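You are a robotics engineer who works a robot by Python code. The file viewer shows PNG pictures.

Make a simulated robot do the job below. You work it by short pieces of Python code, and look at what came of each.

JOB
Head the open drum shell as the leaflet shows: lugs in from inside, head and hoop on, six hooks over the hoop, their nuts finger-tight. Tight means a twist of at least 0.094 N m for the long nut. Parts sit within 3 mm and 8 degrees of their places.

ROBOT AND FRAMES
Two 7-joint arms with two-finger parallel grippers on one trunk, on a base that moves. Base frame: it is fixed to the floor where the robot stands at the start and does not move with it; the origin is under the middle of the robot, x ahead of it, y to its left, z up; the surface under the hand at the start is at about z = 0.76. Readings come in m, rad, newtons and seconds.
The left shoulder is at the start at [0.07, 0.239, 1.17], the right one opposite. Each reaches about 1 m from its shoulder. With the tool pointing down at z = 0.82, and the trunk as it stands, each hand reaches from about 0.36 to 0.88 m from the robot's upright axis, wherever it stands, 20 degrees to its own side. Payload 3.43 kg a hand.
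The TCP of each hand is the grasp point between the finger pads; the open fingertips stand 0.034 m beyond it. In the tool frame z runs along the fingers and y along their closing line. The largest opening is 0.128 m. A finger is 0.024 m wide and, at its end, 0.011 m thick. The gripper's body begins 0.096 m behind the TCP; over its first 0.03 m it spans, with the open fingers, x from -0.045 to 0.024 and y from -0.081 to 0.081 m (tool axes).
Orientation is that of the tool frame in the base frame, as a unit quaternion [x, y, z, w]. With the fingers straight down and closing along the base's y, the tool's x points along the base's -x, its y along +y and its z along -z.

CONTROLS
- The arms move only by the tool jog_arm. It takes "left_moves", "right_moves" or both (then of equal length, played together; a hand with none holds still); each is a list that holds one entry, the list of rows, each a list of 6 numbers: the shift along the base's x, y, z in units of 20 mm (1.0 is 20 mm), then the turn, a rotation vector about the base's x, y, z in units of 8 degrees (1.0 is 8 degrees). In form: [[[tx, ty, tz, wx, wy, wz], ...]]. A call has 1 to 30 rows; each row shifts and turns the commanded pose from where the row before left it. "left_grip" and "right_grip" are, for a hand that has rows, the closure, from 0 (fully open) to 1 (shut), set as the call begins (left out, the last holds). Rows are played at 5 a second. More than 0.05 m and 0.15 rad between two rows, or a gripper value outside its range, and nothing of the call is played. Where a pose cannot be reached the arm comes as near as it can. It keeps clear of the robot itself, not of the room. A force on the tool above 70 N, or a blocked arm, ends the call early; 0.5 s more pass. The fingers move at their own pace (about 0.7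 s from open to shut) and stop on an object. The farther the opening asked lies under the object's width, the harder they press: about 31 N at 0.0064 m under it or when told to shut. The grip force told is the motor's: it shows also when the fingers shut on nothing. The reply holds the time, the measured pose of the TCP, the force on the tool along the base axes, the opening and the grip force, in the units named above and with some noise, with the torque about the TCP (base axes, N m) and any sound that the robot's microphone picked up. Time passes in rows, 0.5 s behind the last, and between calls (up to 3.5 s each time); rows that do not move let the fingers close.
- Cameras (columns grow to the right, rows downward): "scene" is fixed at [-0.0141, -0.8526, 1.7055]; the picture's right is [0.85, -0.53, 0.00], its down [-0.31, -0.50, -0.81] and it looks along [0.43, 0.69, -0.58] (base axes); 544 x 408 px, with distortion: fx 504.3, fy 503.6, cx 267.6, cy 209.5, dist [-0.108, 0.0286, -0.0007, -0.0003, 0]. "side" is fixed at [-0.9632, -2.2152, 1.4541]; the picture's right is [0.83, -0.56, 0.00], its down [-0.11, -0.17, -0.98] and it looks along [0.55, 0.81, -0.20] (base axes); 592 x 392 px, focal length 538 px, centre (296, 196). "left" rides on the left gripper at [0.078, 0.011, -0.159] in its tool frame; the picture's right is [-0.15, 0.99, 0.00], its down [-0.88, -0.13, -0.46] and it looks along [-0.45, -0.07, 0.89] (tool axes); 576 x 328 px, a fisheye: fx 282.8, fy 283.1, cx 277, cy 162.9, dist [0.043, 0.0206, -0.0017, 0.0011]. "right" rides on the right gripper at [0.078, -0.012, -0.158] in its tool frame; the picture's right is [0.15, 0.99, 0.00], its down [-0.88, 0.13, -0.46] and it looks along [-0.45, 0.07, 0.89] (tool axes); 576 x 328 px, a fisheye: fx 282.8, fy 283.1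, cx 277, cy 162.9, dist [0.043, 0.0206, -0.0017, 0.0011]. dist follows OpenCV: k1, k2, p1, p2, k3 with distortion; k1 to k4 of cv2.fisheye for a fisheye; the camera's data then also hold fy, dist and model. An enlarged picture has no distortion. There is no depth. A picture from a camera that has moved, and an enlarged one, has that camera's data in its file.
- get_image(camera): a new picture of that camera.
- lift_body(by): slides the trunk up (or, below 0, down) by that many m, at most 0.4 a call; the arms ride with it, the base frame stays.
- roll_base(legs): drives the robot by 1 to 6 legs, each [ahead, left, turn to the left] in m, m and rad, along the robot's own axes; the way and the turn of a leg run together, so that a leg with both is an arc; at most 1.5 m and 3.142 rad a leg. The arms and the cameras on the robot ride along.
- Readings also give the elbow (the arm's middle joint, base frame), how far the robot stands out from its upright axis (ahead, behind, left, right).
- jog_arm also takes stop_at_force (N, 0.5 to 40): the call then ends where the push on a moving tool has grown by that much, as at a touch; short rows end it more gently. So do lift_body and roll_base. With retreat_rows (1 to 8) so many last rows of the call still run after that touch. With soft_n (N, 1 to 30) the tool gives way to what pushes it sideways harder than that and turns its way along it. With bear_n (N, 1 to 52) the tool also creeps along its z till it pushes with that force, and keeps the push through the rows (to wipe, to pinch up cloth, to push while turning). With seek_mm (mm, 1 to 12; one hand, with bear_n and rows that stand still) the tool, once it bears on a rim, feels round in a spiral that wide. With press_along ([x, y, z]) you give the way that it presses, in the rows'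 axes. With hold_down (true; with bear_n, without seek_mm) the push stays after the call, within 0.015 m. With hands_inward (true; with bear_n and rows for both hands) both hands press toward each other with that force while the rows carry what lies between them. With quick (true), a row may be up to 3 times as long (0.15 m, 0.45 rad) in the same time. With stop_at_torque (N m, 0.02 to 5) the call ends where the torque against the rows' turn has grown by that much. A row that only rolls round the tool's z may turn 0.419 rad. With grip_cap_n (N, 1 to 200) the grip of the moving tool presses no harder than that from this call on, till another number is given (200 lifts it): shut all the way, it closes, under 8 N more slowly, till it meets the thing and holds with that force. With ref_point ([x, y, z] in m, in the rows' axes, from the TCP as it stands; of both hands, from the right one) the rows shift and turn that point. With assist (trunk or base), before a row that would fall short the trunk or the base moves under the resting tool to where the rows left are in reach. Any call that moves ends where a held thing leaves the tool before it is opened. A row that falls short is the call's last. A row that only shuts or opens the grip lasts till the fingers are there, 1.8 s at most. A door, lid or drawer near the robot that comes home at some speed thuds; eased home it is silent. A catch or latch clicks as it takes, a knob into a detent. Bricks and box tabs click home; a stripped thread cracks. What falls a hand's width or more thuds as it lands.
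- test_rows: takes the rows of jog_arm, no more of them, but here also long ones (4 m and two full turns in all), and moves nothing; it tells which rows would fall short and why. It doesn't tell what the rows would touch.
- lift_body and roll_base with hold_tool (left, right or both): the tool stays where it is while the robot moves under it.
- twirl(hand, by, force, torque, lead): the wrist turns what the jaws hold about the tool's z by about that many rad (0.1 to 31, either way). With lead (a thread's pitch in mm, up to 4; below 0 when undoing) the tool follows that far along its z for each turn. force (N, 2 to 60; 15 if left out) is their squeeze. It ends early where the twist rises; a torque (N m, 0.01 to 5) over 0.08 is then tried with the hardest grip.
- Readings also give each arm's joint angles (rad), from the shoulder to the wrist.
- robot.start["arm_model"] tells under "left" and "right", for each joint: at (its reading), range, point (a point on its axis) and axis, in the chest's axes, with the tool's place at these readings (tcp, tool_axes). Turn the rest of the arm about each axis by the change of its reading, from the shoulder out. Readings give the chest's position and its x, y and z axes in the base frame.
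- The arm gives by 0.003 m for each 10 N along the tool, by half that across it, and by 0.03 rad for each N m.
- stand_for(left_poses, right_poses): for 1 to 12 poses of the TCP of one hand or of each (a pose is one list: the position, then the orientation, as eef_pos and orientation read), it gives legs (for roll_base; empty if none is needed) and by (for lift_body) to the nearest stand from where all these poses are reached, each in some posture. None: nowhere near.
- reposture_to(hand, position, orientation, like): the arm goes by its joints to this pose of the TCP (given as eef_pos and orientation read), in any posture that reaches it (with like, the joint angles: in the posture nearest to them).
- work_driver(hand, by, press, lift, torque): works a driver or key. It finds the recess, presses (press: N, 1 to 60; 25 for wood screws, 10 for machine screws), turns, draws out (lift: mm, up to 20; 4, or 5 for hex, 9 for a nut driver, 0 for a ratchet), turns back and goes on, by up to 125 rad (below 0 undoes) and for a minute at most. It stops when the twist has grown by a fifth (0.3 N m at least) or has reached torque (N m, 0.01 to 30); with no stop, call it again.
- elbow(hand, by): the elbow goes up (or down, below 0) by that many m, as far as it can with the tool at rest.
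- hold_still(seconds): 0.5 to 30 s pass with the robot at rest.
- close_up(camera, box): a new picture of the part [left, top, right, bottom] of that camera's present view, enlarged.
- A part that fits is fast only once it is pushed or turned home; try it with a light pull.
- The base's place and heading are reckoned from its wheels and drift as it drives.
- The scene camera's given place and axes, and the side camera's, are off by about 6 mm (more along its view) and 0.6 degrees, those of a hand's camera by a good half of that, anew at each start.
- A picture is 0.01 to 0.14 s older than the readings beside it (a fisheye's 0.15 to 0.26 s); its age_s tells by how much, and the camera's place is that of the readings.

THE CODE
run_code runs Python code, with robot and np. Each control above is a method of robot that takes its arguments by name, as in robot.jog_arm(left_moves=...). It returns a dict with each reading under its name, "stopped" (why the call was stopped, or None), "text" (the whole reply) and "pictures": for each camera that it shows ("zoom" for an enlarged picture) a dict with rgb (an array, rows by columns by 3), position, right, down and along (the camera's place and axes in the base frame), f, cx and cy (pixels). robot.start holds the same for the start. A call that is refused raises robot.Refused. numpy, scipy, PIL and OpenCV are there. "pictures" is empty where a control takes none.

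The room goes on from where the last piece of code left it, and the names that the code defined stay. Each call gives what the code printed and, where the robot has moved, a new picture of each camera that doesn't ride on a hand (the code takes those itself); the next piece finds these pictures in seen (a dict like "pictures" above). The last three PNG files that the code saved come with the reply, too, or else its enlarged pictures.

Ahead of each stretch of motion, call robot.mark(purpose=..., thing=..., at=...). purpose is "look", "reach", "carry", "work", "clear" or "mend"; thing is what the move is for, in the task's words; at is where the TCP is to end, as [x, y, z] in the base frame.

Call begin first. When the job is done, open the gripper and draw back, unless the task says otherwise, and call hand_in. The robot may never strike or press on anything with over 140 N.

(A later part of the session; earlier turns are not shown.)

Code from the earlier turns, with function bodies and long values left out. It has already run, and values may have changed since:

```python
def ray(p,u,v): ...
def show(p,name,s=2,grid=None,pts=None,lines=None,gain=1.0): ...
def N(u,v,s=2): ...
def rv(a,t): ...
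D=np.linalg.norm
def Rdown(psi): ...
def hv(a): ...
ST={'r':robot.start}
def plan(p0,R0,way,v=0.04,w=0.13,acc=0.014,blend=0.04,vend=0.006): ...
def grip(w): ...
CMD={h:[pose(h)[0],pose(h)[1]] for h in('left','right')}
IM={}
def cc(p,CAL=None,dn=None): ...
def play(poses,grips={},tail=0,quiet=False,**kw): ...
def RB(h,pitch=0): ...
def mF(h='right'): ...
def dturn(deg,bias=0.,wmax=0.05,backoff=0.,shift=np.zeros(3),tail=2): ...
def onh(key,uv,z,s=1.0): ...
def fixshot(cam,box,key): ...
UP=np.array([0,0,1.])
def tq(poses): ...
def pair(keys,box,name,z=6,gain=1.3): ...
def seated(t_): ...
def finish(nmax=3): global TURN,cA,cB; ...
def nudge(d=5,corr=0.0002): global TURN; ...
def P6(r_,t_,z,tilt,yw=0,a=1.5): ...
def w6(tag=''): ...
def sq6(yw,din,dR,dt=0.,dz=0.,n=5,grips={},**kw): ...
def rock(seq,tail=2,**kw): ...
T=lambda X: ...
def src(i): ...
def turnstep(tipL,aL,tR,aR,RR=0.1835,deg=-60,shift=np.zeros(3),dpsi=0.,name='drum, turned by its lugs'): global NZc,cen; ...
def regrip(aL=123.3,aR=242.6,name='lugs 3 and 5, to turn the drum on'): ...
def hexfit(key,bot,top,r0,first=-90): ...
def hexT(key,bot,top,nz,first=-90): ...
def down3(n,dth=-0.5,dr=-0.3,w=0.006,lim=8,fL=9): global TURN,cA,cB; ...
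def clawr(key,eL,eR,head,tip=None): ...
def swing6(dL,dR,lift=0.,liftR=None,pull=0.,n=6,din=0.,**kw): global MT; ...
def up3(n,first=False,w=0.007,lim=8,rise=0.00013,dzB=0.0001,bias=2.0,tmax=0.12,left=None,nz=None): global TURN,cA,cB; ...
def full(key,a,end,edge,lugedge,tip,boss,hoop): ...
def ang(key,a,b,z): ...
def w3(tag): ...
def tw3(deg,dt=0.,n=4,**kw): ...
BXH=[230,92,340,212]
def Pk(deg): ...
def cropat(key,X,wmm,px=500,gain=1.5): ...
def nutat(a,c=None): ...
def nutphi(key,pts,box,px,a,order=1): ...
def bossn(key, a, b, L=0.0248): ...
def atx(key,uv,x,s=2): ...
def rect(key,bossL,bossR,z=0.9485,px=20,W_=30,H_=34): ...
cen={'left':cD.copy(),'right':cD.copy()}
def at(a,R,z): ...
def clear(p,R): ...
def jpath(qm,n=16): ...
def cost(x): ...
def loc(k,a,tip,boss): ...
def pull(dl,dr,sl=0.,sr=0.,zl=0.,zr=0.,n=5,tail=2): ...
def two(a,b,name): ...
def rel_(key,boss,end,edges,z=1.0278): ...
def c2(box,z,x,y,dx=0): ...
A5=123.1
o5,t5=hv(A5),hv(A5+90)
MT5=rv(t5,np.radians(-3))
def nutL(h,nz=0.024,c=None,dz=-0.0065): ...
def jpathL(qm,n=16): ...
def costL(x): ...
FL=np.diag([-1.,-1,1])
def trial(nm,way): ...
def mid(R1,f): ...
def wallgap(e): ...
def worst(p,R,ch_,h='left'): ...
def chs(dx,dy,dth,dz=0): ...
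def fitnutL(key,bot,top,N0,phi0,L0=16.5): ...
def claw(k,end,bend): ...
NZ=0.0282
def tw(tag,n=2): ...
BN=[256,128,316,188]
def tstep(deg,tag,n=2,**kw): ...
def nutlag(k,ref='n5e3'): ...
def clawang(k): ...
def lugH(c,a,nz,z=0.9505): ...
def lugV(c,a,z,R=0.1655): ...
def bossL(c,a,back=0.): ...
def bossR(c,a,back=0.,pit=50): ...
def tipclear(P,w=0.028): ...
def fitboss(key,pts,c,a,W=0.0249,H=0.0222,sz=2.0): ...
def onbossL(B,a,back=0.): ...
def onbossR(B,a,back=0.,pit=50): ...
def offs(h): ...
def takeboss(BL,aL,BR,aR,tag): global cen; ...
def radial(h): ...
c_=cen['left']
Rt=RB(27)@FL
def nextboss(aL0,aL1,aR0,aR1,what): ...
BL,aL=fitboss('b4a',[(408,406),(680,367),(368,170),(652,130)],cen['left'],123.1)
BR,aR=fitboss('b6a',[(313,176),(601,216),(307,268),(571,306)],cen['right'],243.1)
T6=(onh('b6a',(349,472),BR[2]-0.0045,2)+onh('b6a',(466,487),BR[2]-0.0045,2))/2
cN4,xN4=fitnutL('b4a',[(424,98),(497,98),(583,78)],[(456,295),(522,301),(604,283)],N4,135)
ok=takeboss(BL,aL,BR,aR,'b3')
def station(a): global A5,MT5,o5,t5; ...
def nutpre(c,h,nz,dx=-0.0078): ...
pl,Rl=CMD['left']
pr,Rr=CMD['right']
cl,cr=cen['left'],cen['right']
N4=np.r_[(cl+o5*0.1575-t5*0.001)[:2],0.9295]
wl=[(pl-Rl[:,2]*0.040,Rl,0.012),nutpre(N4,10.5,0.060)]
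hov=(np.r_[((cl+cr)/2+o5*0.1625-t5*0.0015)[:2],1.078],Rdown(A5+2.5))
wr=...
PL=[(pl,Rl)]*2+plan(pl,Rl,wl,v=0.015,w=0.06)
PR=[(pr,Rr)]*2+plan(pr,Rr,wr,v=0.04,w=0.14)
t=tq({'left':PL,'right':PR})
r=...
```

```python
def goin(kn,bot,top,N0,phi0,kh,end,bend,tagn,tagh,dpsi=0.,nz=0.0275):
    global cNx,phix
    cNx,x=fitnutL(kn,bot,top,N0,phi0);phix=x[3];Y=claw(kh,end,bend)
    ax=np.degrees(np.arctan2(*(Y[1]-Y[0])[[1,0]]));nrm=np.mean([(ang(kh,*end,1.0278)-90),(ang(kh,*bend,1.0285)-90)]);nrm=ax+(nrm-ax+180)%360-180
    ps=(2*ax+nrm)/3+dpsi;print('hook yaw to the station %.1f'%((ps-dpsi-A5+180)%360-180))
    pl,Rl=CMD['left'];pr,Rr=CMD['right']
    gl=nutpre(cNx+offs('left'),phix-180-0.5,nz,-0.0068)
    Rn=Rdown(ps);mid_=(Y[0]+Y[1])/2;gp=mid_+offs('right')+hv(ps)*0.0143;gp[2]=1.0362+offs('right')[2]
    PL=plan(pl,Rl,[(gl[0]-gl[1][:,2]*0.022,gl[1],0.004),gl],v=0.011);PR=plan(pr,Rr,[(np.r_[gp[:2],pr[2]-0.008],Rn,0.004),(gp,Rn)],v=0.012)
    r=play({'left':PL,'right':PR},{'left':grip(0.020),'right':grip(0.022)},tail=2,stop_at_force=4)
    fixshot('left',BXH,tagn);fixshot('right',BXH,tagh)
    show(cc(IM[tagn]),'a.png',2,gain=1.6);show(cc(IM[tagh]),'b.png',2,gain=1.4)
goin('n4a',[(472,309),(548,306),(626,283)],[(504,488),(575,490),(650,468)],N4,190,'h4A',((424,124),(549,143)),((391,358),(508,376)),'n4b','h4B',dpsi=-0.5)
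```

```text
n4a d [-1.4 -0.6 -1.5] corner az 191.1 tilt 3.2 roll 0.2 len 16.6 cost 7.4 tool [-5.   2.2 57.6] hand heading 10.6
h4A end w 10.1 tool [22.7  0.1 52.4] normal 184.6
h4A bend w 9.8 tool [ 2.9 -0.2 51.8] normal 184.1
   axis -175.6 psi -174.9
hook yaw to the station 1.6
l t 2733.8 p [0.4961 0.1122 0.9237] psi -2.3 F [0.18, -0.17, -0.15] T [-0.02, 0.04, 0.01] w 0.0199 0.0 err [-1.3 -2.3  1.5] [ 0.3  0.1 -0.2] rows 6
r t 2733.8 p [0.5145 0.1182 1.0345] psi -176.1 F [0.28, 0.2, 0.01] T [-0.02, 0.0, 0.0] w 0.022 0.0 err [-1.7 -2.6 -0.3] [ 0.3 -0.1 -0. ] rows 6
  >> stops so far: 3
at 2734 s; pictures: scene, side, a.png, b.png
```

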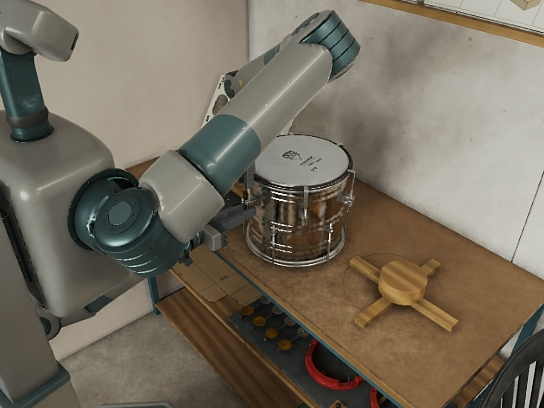

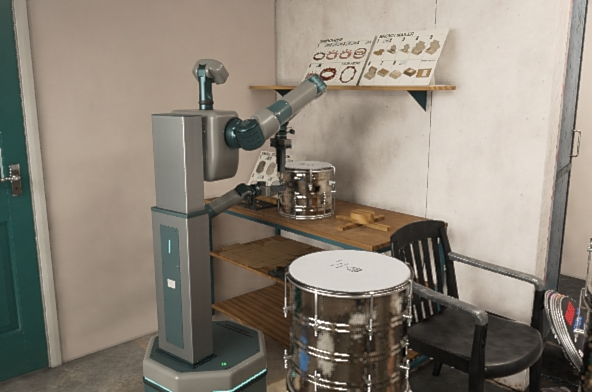

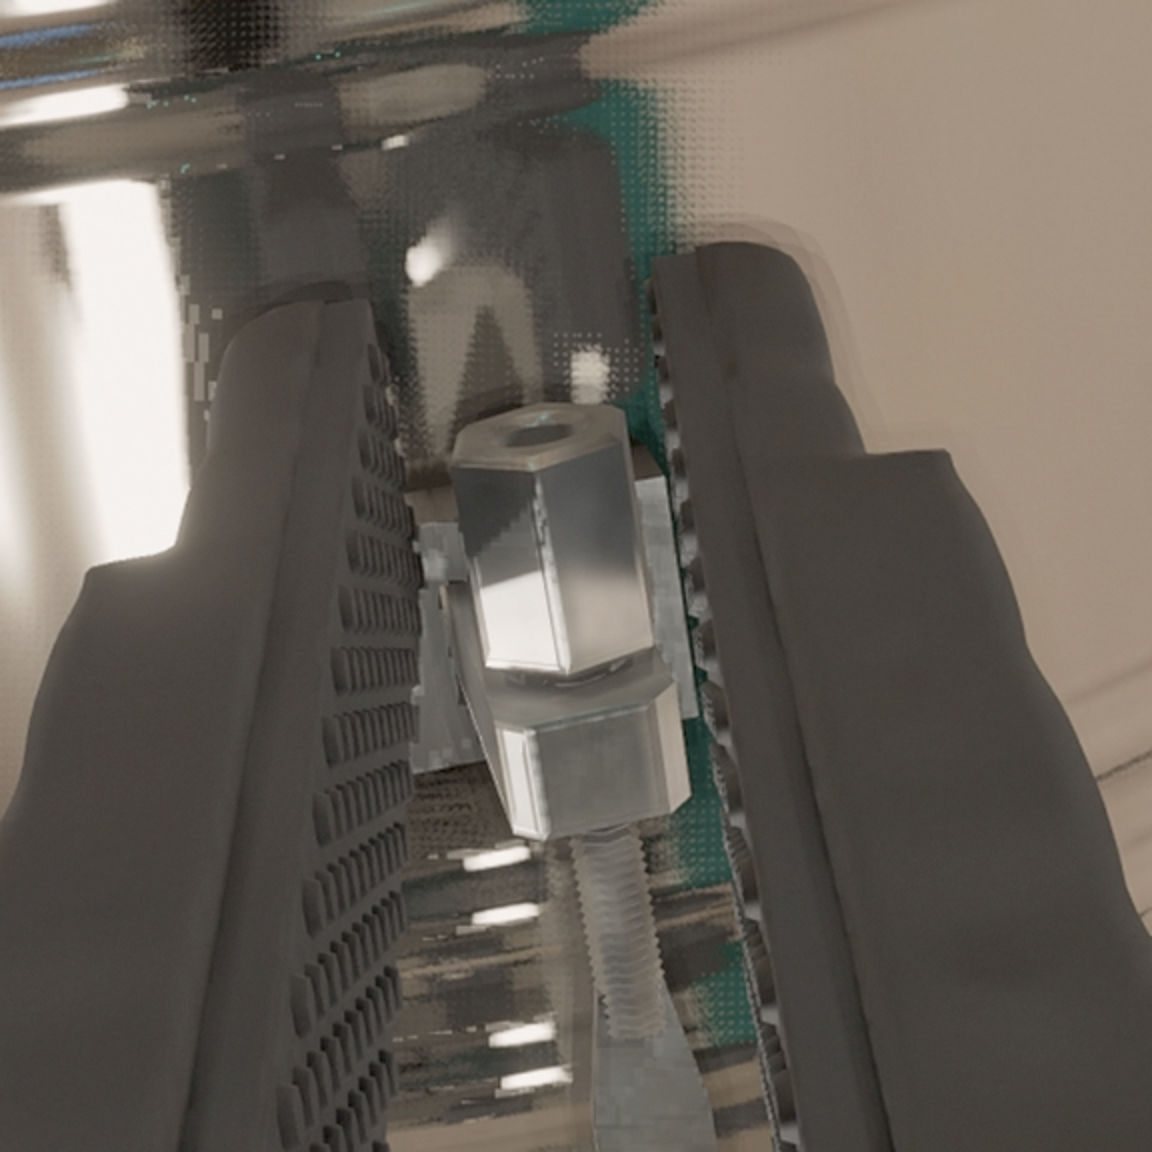

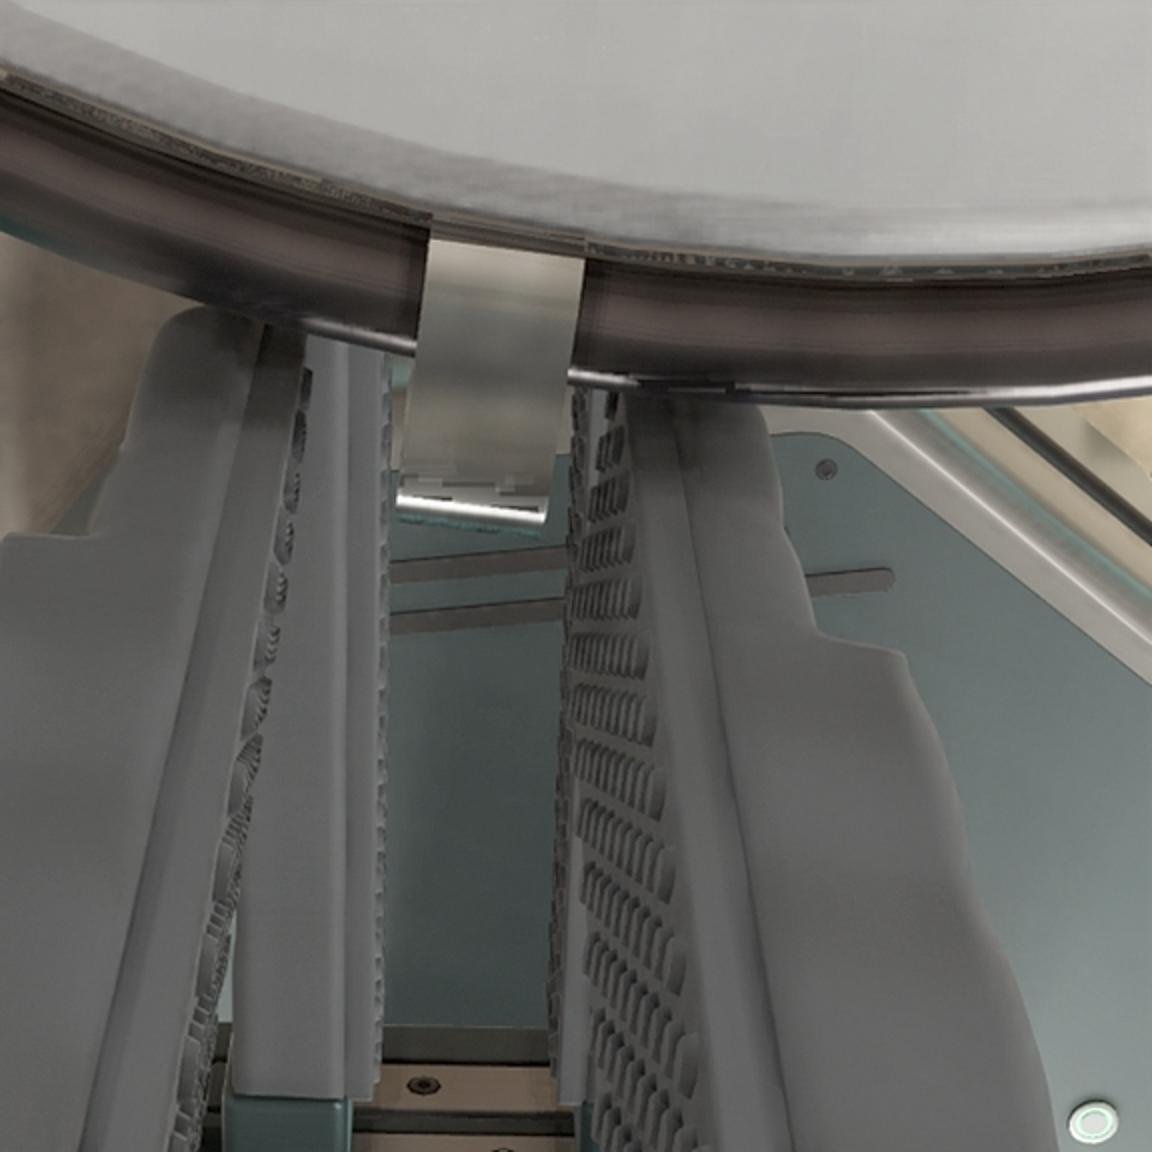

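```python
def seat(kn,bot,top,kh,end,bend,tag,maxdeg=20,nzt=0.0272,name=''):
    global NZ
    c,x=fitnutL(kn,bot,top,cNx,phix);Y=claw(kh,end,bend);k=IM[kn];e=k['R'].T@(c-k['tcp'])
    k=IM[kh];f=k['R'].T@((Y[0]+Y[1])/2-k['tcp'])
    pl,Rl=CMD['left'];pr,Rr=CMD['right'];NZ=nzt
    gl=pl+Rl@np.array([np.clip(e[0]+0.0064,-0.001,0.003),e[1],np.clip(e[2]-nzt,-0.002,0.003)])
    gr=pr+Rr@np.array([np.clip(f[0]-0.0145,-0.003,0.004),f[1],0])
    r=play({'left':[(gl,Rl)]*2,'right':[((pr+gr)/2,Rr),(gr,Rr)]},tail=1,quiet=True,stop_at_force=3)
    if r['stopped']: print(r['stopped']);return
    r=play({'left':[(gl,Rl)]*2,'right':[(gr,Rr)]*2},{'right':1.0},tail=1,quiet=True)
    if not(0.0085<r['right_gripper_width']<0.0102 and D(mF('right'))<6): print('pinch?',r['right_gripper_width'],mF('right'));return
    r=play({'left':[(gl,Rl)]*3},{'left':1.0},quiet=True);tw('closed',1);fixshot('left',BN,tag+'0')
    if not(0.0117<r['left_gripper_width']<0.0129 and D(mF('left'))<5): print('grip?');return
    robot.mark(purpose='mend',thing=name,at=list(map(float,gl)))
    p,R=CMD['left'];c=p+R@np.array([-0.006,0,NZ]);ax=MT5@UP
    P=[(c-(rv(ax,np.radians(a))@R)@np.array([-0.006,0,NZ]),rv(ax,np.radians(a))@R) for a in np.arange(1.25,maxdeg+.1,1.25)]
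    r=play({'left':P},quiet=True,stop_at_torque=0.15);print(r['stopped']);t_=tw('stop',1);fixshot('left',BN,tag+'1')
    for i in range(3):
        if t_>0.235 or not r['stopped'] or ST['r']['left_gripper_width']>0.0129: break
        t_=tstep(1.2,tag+'x%d'%i)
    fixshot('left',BN,tag+'2');fixshot('right',BXH,tag+'h')
    pair([tag+'0',tag+'1',tag+'2'],[100,60,480,480],'a.png',z=1,gain=1.6);show(cc(IM[tag+'h']),'b.png',1.2,gain=1.4);return t_
seat('n4b',[(452,466),(535,470),(622,442)],[(487,667),(569,673),(654,647)],'h4B',((430,238),(584,260)),((395,518),(545,537)),'s4',name='nut of hook 4 (tighten)')
```

```text
n4b d [0.4 0.2 1.1] corner az 192.9 tilt 3.1 roll 0.4 len 16.8 cost 5.9 tool [-6.6  0.7 26.7] hand heading 10.7
h4B end w 10.0 tool [27.2  0.8  9.2] normal 183.7
h4B bend w 10.2 tool [7.8 1.2 8.5] normal 184.3
   axis -175.2 psi -176.3
closed hd 10.7 twist 0.022 F o -0.7 t -1.6 z -0.1 w 0.0123 | right Tz 0.012 F o -0.7 t 3.2 z 2.7 w 0.0094
stopped in row 6 (left hand): the torque grew by the amount asked; the commanded pose is now the measured one
stop hd 17.0 twist 0.030 F o 0.6 t 0.3 z 0.3 w 0.0120 | right Tz 0.046 F o 1.3 t 1.9 z 0.1 w 0.0094
s4x0 hd 17.6 twist 0.193 F o 0.9 t -0.1 z 0.2 w 0.0120 | right Tz 0.199 F o 1.2 t 2.3 z 0.1 w 0.0094
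s4x1 hd 18.9 twist 0.276 F o 0.9 t -0.7 z 0.1 w 0.0127 | right Tz 0.225 F o 1.0 t 2.6 z 0.1 w 0.0094
at 2743 s; pictures: scene, side, a.png, b.png
```

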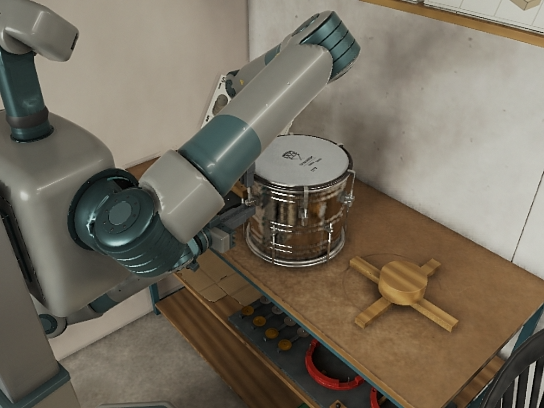

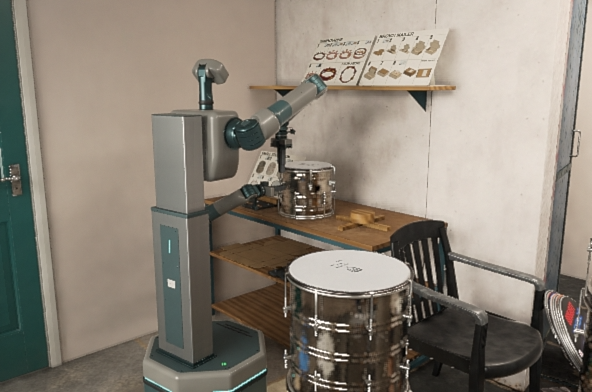

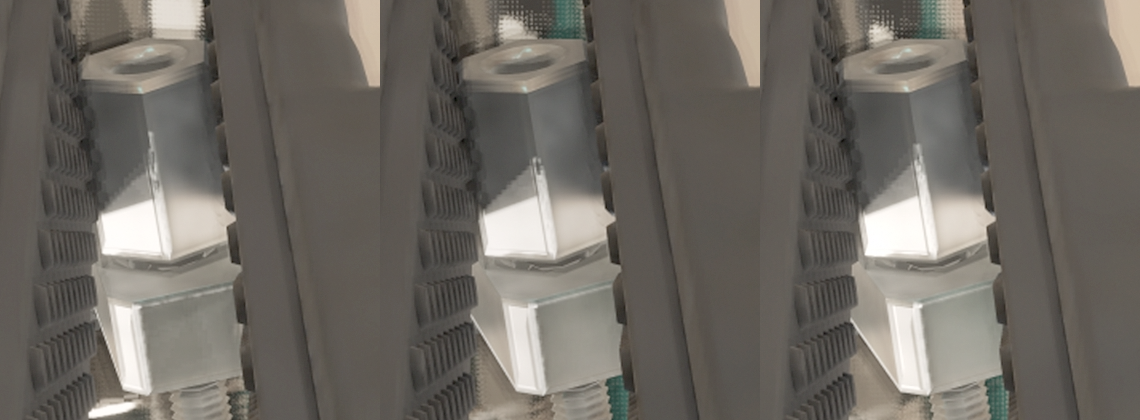

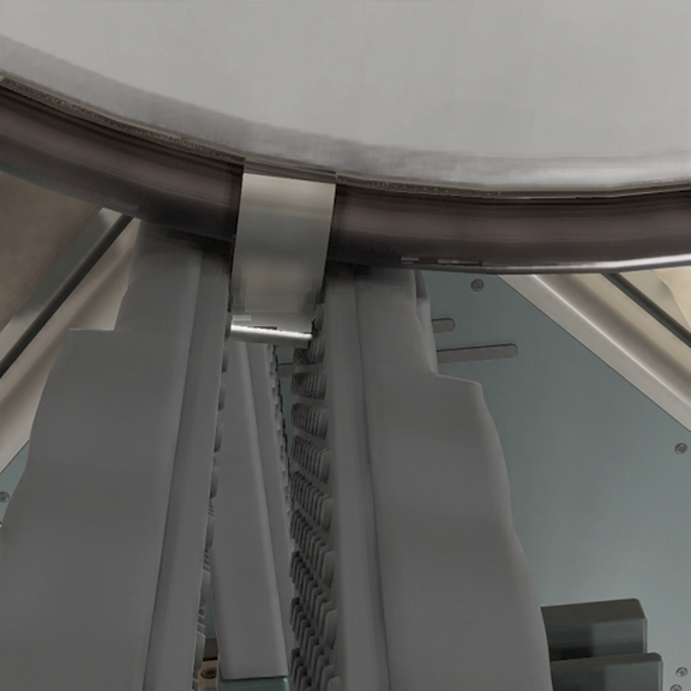

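```python
def letgo(tag):
    pl,Rl=CMD['left'];robot.mark(purpose='clear',thing='nut and hook',at=list(map(float,pl-Rl[:,2]*0.03)))
    r=play({'left':[(pl,Rl)]*2+plan(pl,Rl,[(pl-Rl[:,2]*0.030,Rl)],v=0.012),'right':[tuple(CMD['right'])]},{'left':grip(0.019)},quiet=True,tail=1)
    fixshot('left',BXH,tag);print(r['stopped'],mF('left'))
letgo('n4z')
cNow=np.r_[(cNx-o5*0.1585)[:2],0];cl=(cNow+cen['left'])/2;print(cNow,cen)
a_old=A5;station(122.8);pl,Rl=CMD['left'];pr,Rr=CMD['right']
N3=np.r_[(cl+o5*0.1575)[:2],0.9290]
wl=[(np.r_[(cl+hv(a)*0.228)[:2],0.925],RB(h_)@FL,0.05) for a,h_ in((168,-3),(145,-32))]+[nutpre(N3,-57.2,0.072)+(0.01,),nutpre(N3,-57.2,0.060)]
hov=(np.r_[(cl+o5*0.1635)[:2],1.078],Rdown(A5))
wr=[(pr+UP*0.052+hv(a_old)*0.002,Rr,0.02),(np.r_[(cl+hv(150)*0.15)[:2],1.09],Rdown(152),0.05),hov]
PL=[(pl,Rl)]+plan(pl,Rl,wl,v=0.03,w=0.11);PR=[(pr,Rr)]*2+plan(pr,Rr,wr,v=0.03,w=0.12)
cR=cl;t=tq({'left':PL,'right':PR});print(len(PL),len(PR),t,'L',[round(float(tipclear([x],0.022)),3) for x in PL],'R',[round(float(tipclear([x])),3) for x in PR])
if t.startswith('every') and tipclear(PL,0.022)>0.012 and tipclear(PR[6:])>0.010:
    robot.mark(purpose='mend',thing='nut of hook 3 (seat it again)',at=list(map(float,nutpre(N3,-57.2,0.028)[0])))
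    r=play({'left':PL,'right':PR},{'left':grip(0.024),'right':grip(0.030)},tail=2);print(r['left_elbow'],r['left_joint angles'],r['right_joint angles'])
    fixshot('left',BXH,'n3A');fixshot('right',BXH,'h3A')
    show(cc(IM['n3A']),'a.png',2,gain=1.6);show(cc(IM['h3A']),'b.png',2,gain=1.4)
show(cc(IM['n4z']),'c.png',2,gain=1.6)
```

```text
None [-0.1  0.   0.7]
[0.6824 0.1249 0.    ] {'left': array([0.6829, 0.1244, 0.    ]), 'right': array([0.6798, 0.1283, 0.    ])}
16 14 every row is in reach L [0.018, 0.018, 0.02, 0.023, 0.026, 0.028, 0.028, 0.028, 0.029, 0.03, 0.031, 0.031, 0.031, 0.034, 0.034, 0.025] R [0.0, 0.0, 0.0, 0.012, 0.022, 0.023, 0.024, 0.024, 0.023, 0.021, 0.019, 0.016, 0.014, 0.013]
l t 2750.2 p [0.5659 0.3097 0.9237] psi -52.9 F [-0.13, -0.1, -0.03] T [0.01, 0.04, -0.02] w 0.0245 0.1 err [ 1.2  1.9 -0.7] [-0.2  0.1  0.2] rows 18
r t 2750.2 p [0.5923 0.2593 1.0792] psi 123.0 F [-0.03, -0.16, -0.04] T [0.0, -0.01, 0.01] w 0.0301 0.0 err [-1.8 -2.8  1.2] [0.1 0.1 0.2] rows 18
  >> stops so far: 3
[0.114, 0.5511, 1.0366] [0.806, 0.82, -1.168, 1.424, -0.281, 0.77, 1.26] [1.995, -0.136, -2.171, 1.089, -0.857, 1.253, 2.285]
at 2750 s; pictures: scene, side, a.png, b.png, c.png
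```

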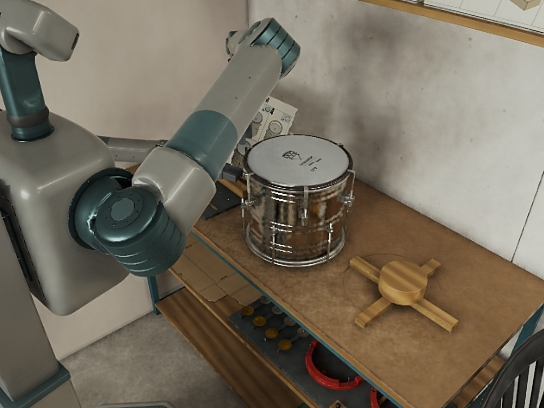

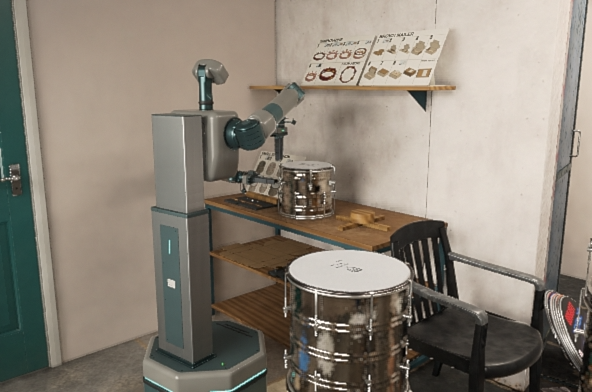

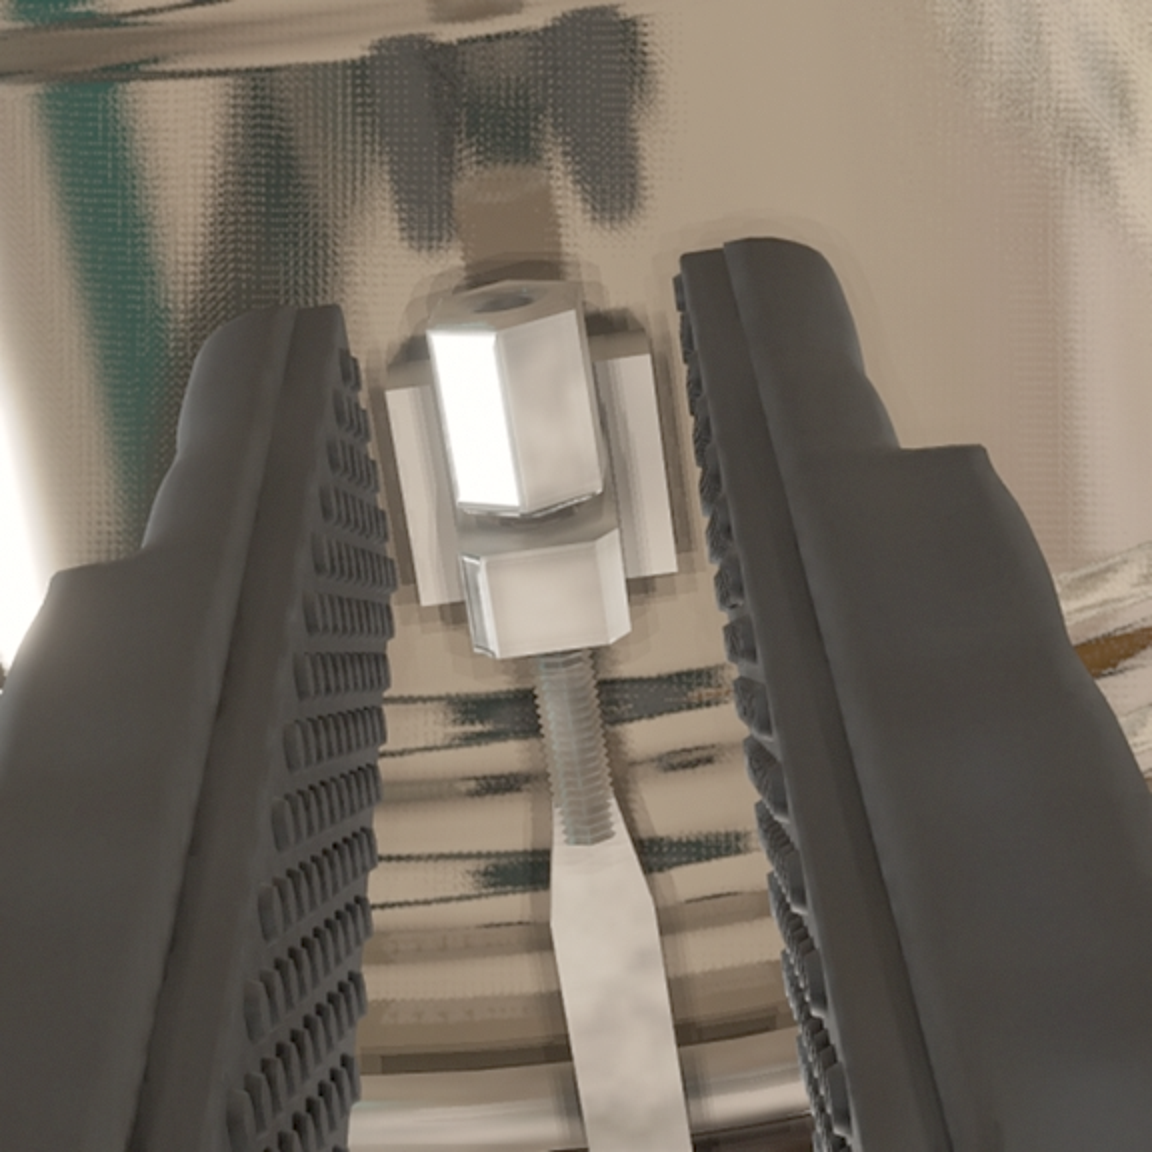

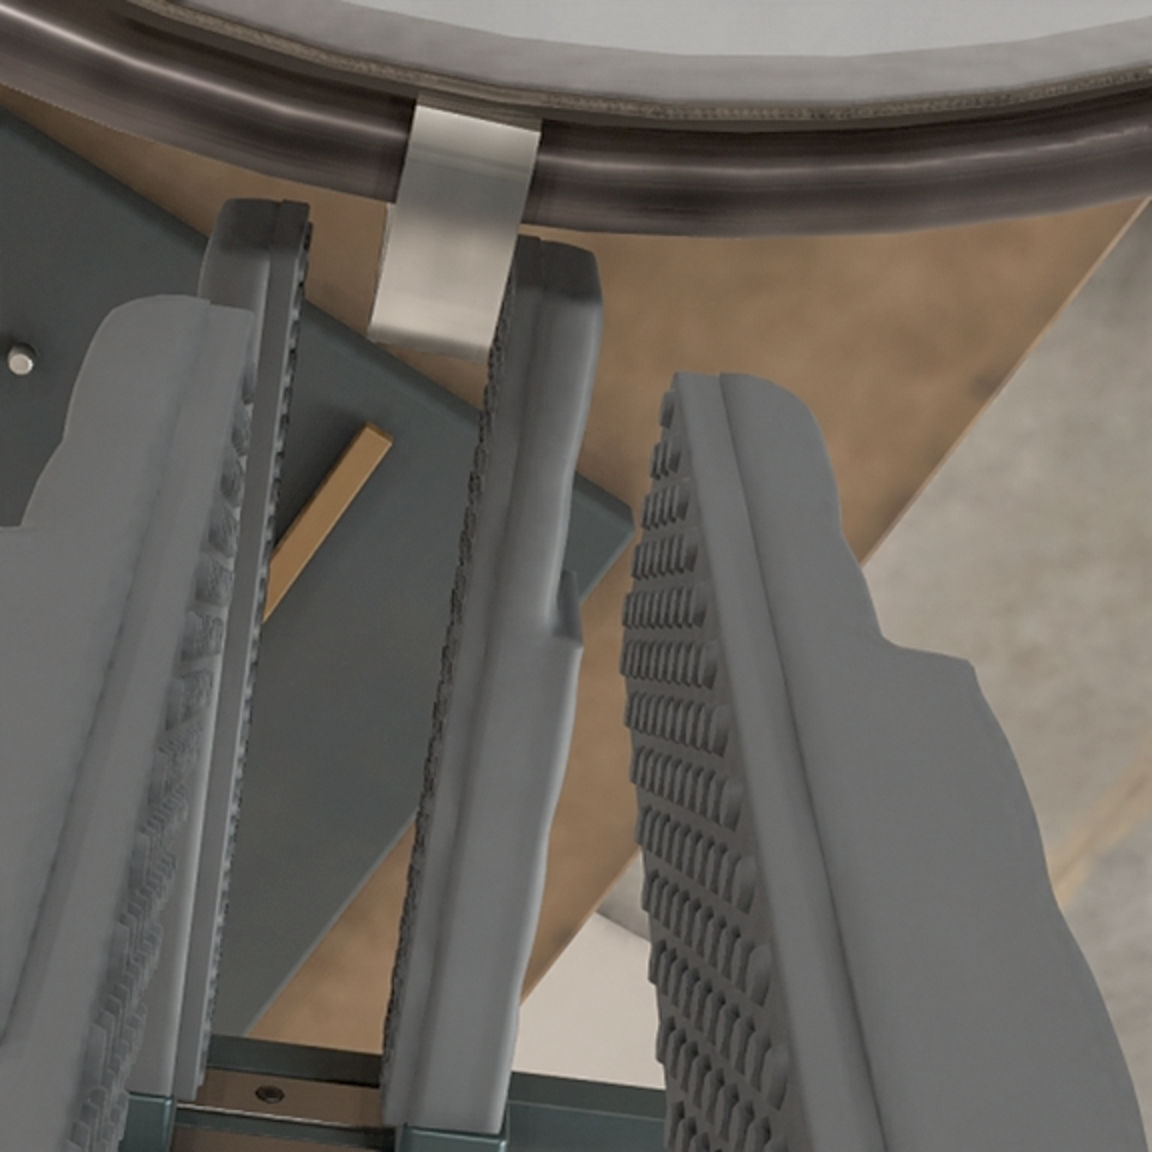

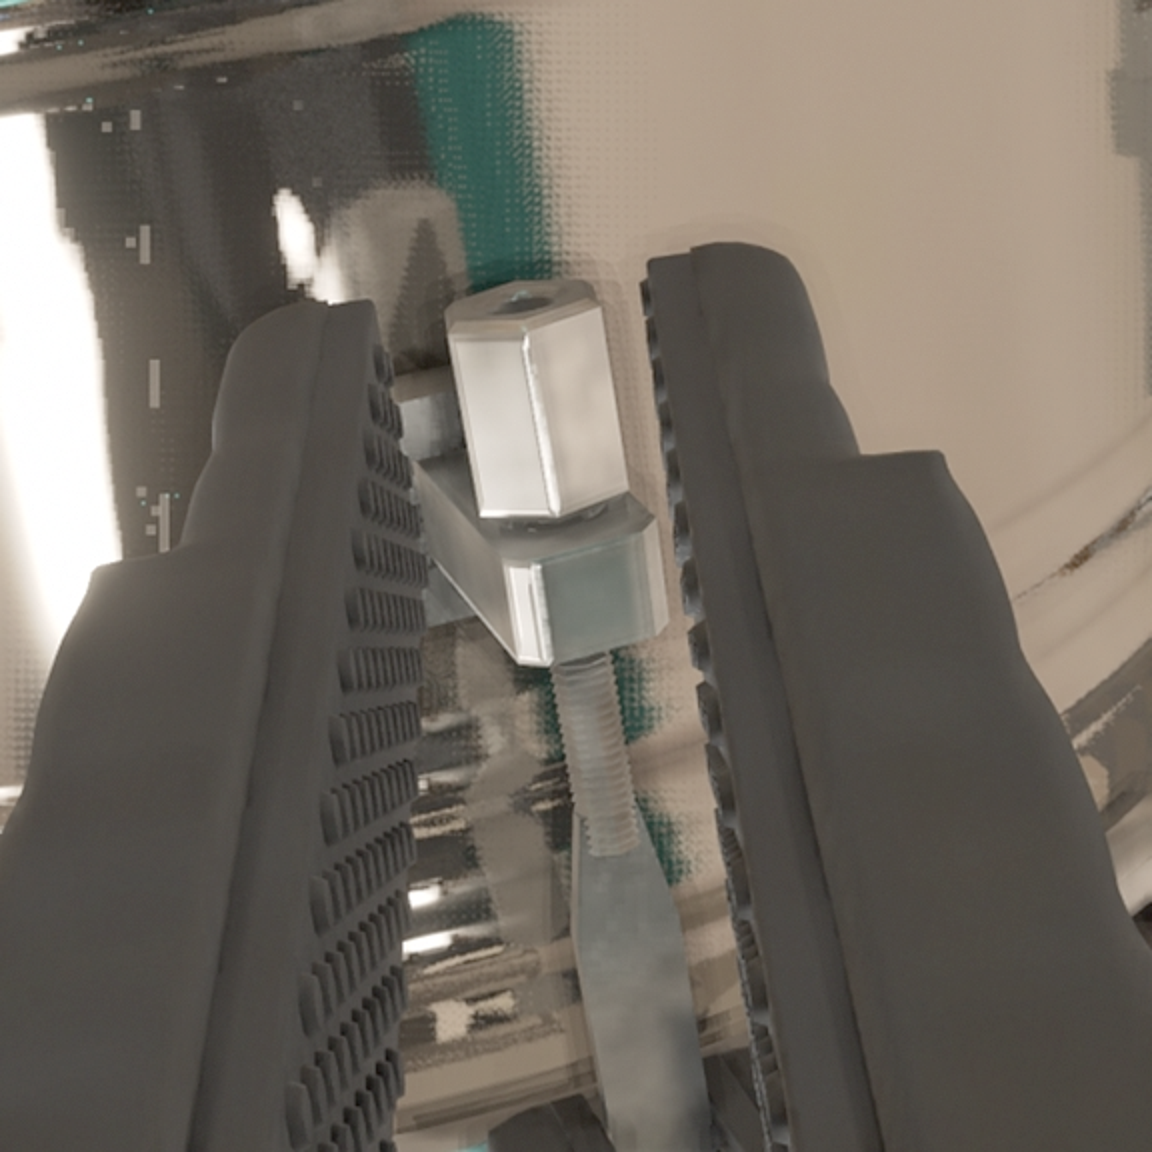

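```python
station(182.8);fitnutL('n4z',[(446,335),(525,333),(601,306)],[(480,518),(556,517),(628,491)],cNx,198);station(122.8)
B3,a3=fitboss('n3A',[(421,605),(677,571),(386,389),(650,353)],cl,122.8)
goin('n3A',[(426,330),(500,330),(577,308)],[(459,504),(526,511),(602,490)],N3,123,'h3A',((416,105),(540,129)),((368,340),(487,360)),'n3B','h3B',dpsi=0.3)
```

```text
n4z d [-3.   0.1 -0.5] corner az 195.7 tilt 3.3 roll 1.1 len 16.7 cost 5.6 tool [-5.7 -0.3 54.1] hand heading 19.4
n3A out -1.6 tan 1.2 z 0.1 az 123.1 cost 0.7
n3A d [-0.6 -0.4 -1.2] corner az 126.1 tilt 3.6 roll 0.2 len 16.6 cost 5.4 tool [-7.  -1.9 59.4] hand heading -57.1
h3A end w 10.0 tool [24.1 -0.8 51.7] normal 120.4
h3A bend w 9.9 tool [ 4.4 -2.2 51.1] normal 121.3
   axis 119.2 psi 123.2
hook yaw to the station -3.1
l t 2752.4 p [0.5805 0.2775 0.9237] psi -54.7 F [-0.07, 0.32, -0.57] T [0.0, -0.02, 0.01] w 0.0204 0.0 err [1.1 0.2 0.6] [-0.1  0.1 -0.4] rows 6
r t 2752.4 p [0.5928 0.2613 1.0364] psi 120.4 F [0.02, -0.28, 0.04] T [-0.03, 0.0, 0.01] w 0.0222 0.0 err [-2.4 -1.4  1.4] [-0.1  0.3  0.4] rows 6
  >> stops so far: 3
at 2752 s; pictures: scene, side, a.png, b.png
```

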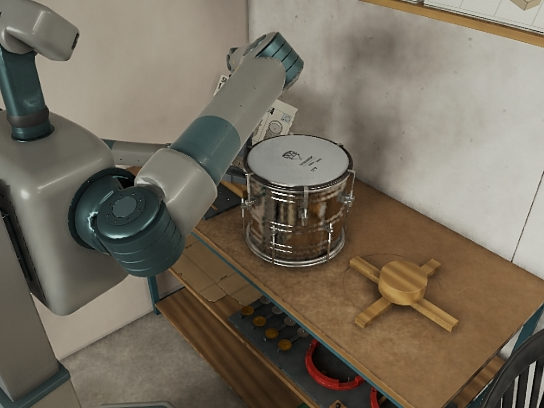

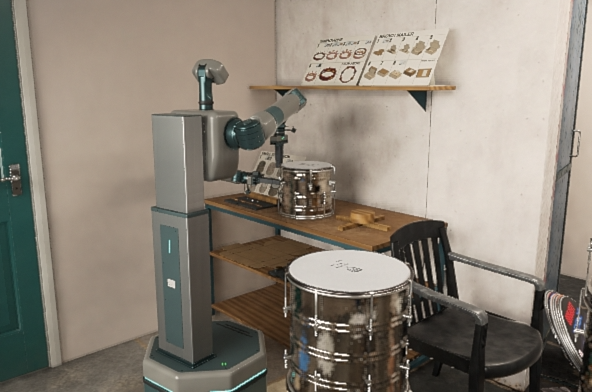

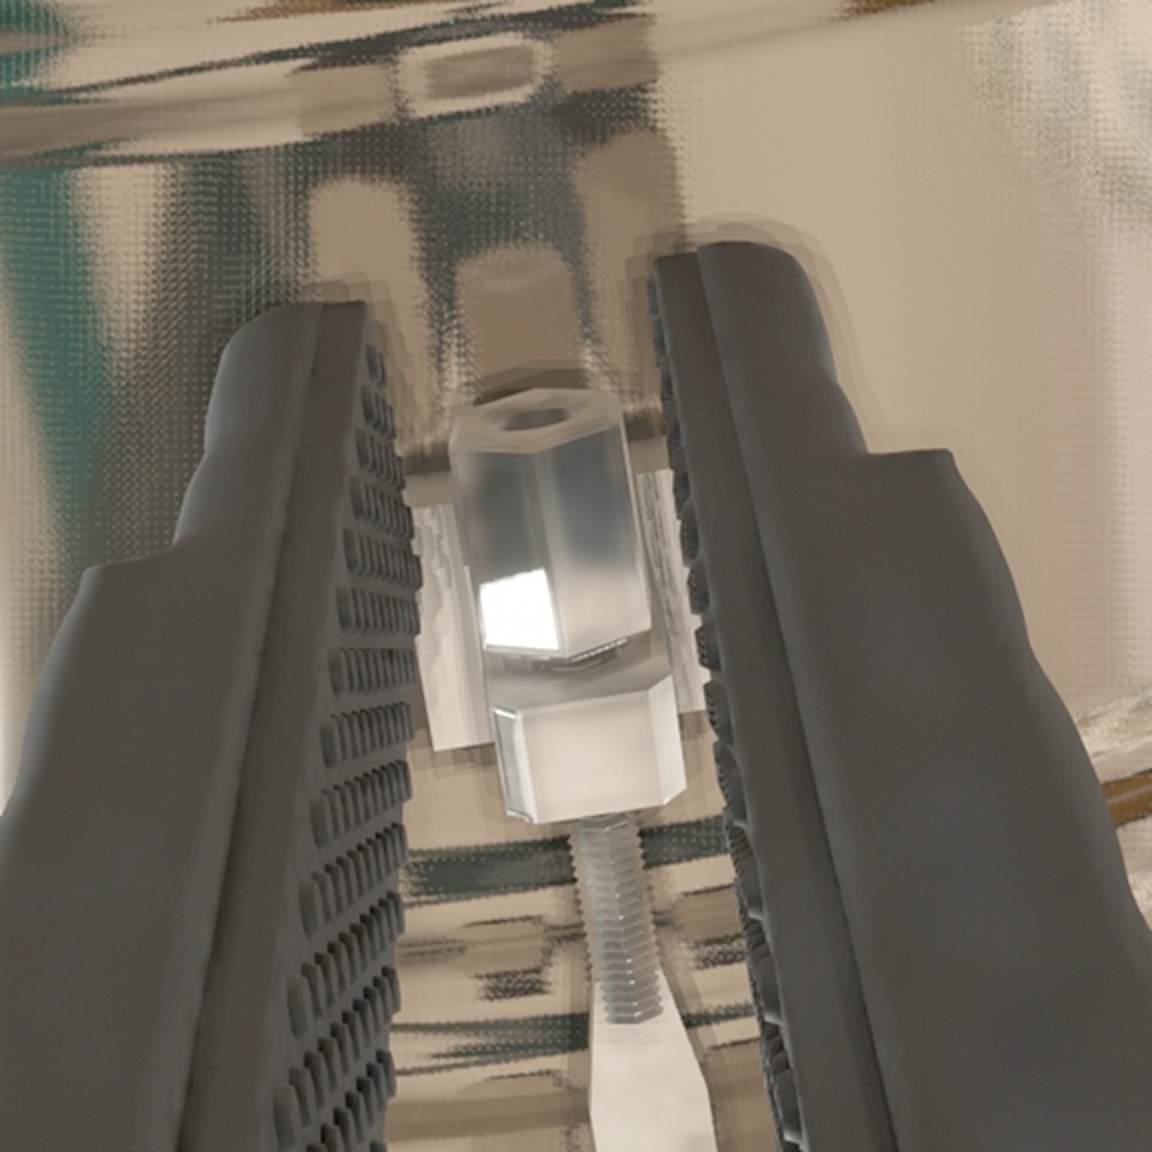

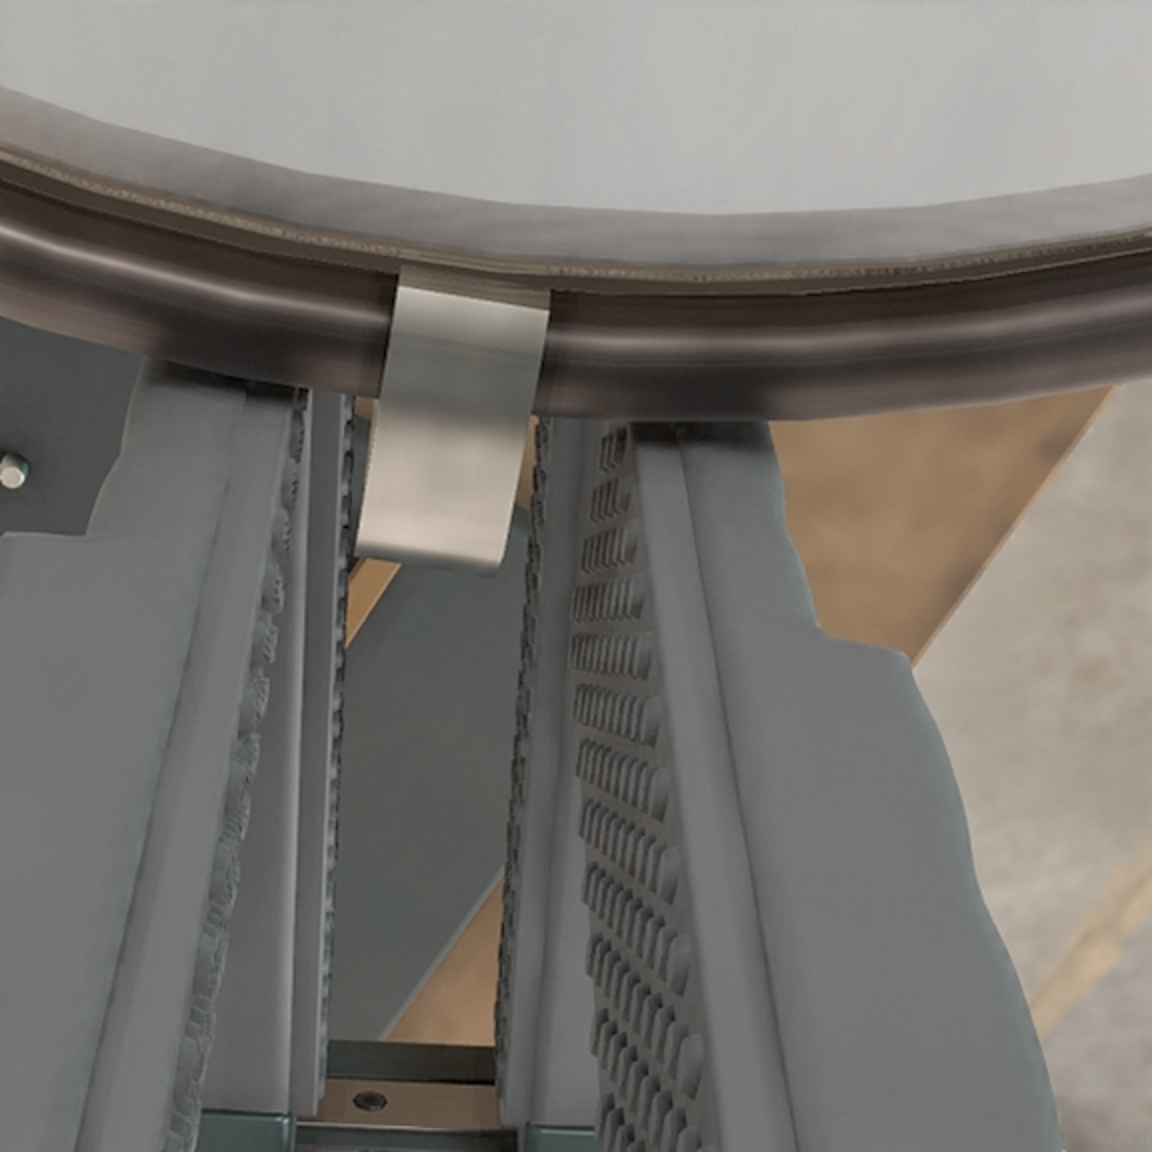

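```python
def lean(key,B,a,pts):
    for uv,out in pts:
        o,d=ray(cc(IM[key]),*N(*uv));s=((B-o)@hv(a)+out)/(d@hv(a));X=o+d*s;print(key,uv,'tan %.1f z %.3f'%((X-B)@hv(a+90)*1e3,X[2]))
lean('n3A',B3,a3,[((641,1150),0.0140),((604,915),0.0150),((566,657),0.0180),((551,648),0.0240)])
seat('n3B',[(450,449),(533,452),(620,426)],[(483,650),(565,656),(651,630)],'h3B',((398,286),(549,310)),((355,556),(498,574)),'s3',name='nut of hook 3 (tighten)')
```

```text
n3A (641, 1150) tan -1.4 z 1.009
n3A (604, 915) tan -1.2 z 0.981
n3A (566, 657) tan -1.4 z 0.953
n3A (551, 648) tan -0.5 z 0.949
n3B d [ 0.3 -1.1  0.2] corner az 127.4 tilt 3.0 roll 0.3 len 16.7 cost 6.6 tool [-5.3  0.6 26.9] hand heading -54.8
h3B end w 9.9 tool [23.9 -0.9  8.4] normal 119.1
h3B bend w 9.8 tool [ 4.9 -1.4  7.8] normal 120.6
   axis 118.8 psi 120.3
closed hd -54.7 twist 0.012 F o -0.4 t 1.9 z 0.5 w 0.0124 | right Tz -0.033 F o -0.4 t -0.4 z 0.2 w 0.0090
stopped in row 9 (left hand): the torque grew by the amount asked; the commanded pose is now the measured one
stop hd -45.7 twist 0.002 F o -0.7 t 1.7 z 1.4 w 0.0123 | right Tz -0.038 F o 0.7 t -1.5 z 0.5 w 0.0090
s3x0 hd -45.0 twist 0.250 F o -0.6 t 0.1 z 0.5 w 0.0123 | right Tz 0.040 F o -0.2 t -0.5 z 0.6 w 0.0090
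at 2760 s; pictures: scene, side, a.png, b.png
```

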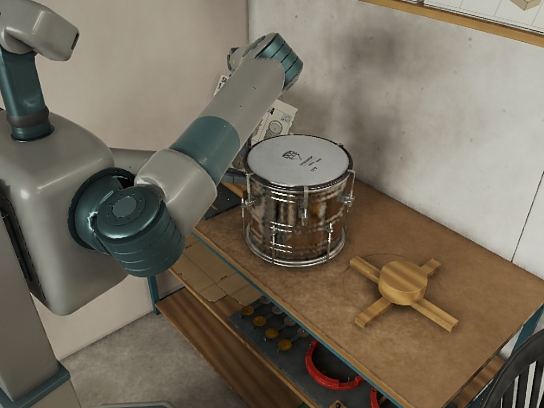

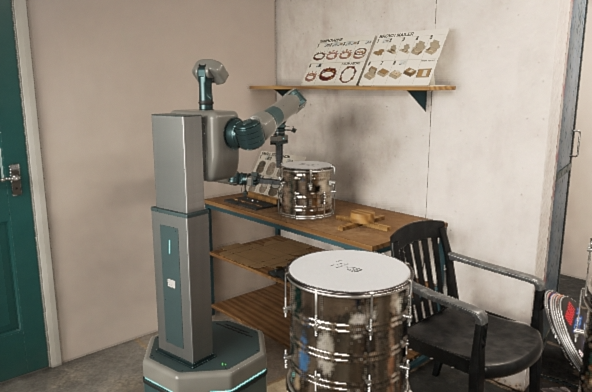

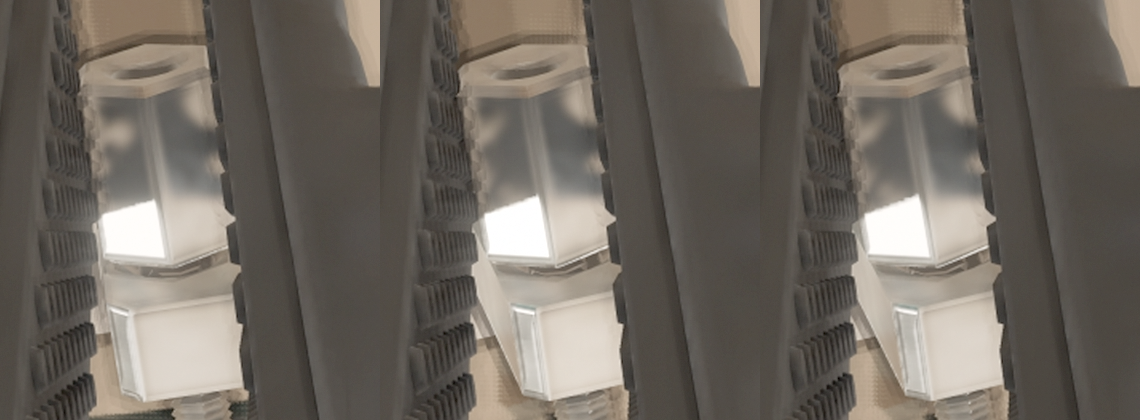

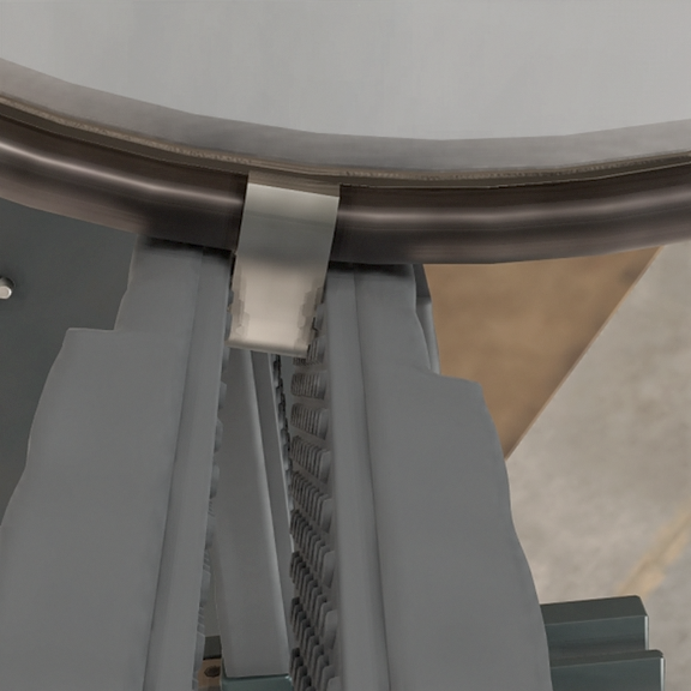

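```python
def bothturn(dr,dl,tag,n=4):
    p,R=CMD['left'];c=p+R@np.array([-0.006,0,NZ]);ax=MT5@UP;q,Q=CMD['right'];o=np.array([0.017,0,0.01]);g=q+Q@o;PL=[];PR=[]
    for f in np.linspace(0,1,n+1)[1:]:
        Rn=rv(ax,np.radians(dl*f))@R;PL.append((c-Rn@np.array([-0.006,0,NZ]),Rn));Qn=rv(UP,np.radians(dr*f))@Q;PR.append((g-Qn@o,Qn))
    r=play({'left':PL,'right':PR},quiet=True,tail=2);t_=tw(tag,1);fixshot('right',BXH,tag);fixshot('left',BN,tag+'n');return t_
robot.mark(purpose='mend',thing='hook 3 (square it) with its nut held tight',at=list(map(float,CMD['right'][0])))
t_=bothturn(3.2,4.6,'q3a');show(cc(IM['q3a']),'a.png',2,gain=1.4);pair(['s32','q3an'],[100,60,480,480],'b.png',z=1,gain=1.6)
```

```text
q3a hd -40.3 twist 0.242 F o -0.3 t -0.4 z 1.1 w 0.0124 | right Tz 0.039 F o 0.0 t 1.3 z 0.4 w 0.0090
at 2762 s; pictures: scene, side, a.png, b.png
```

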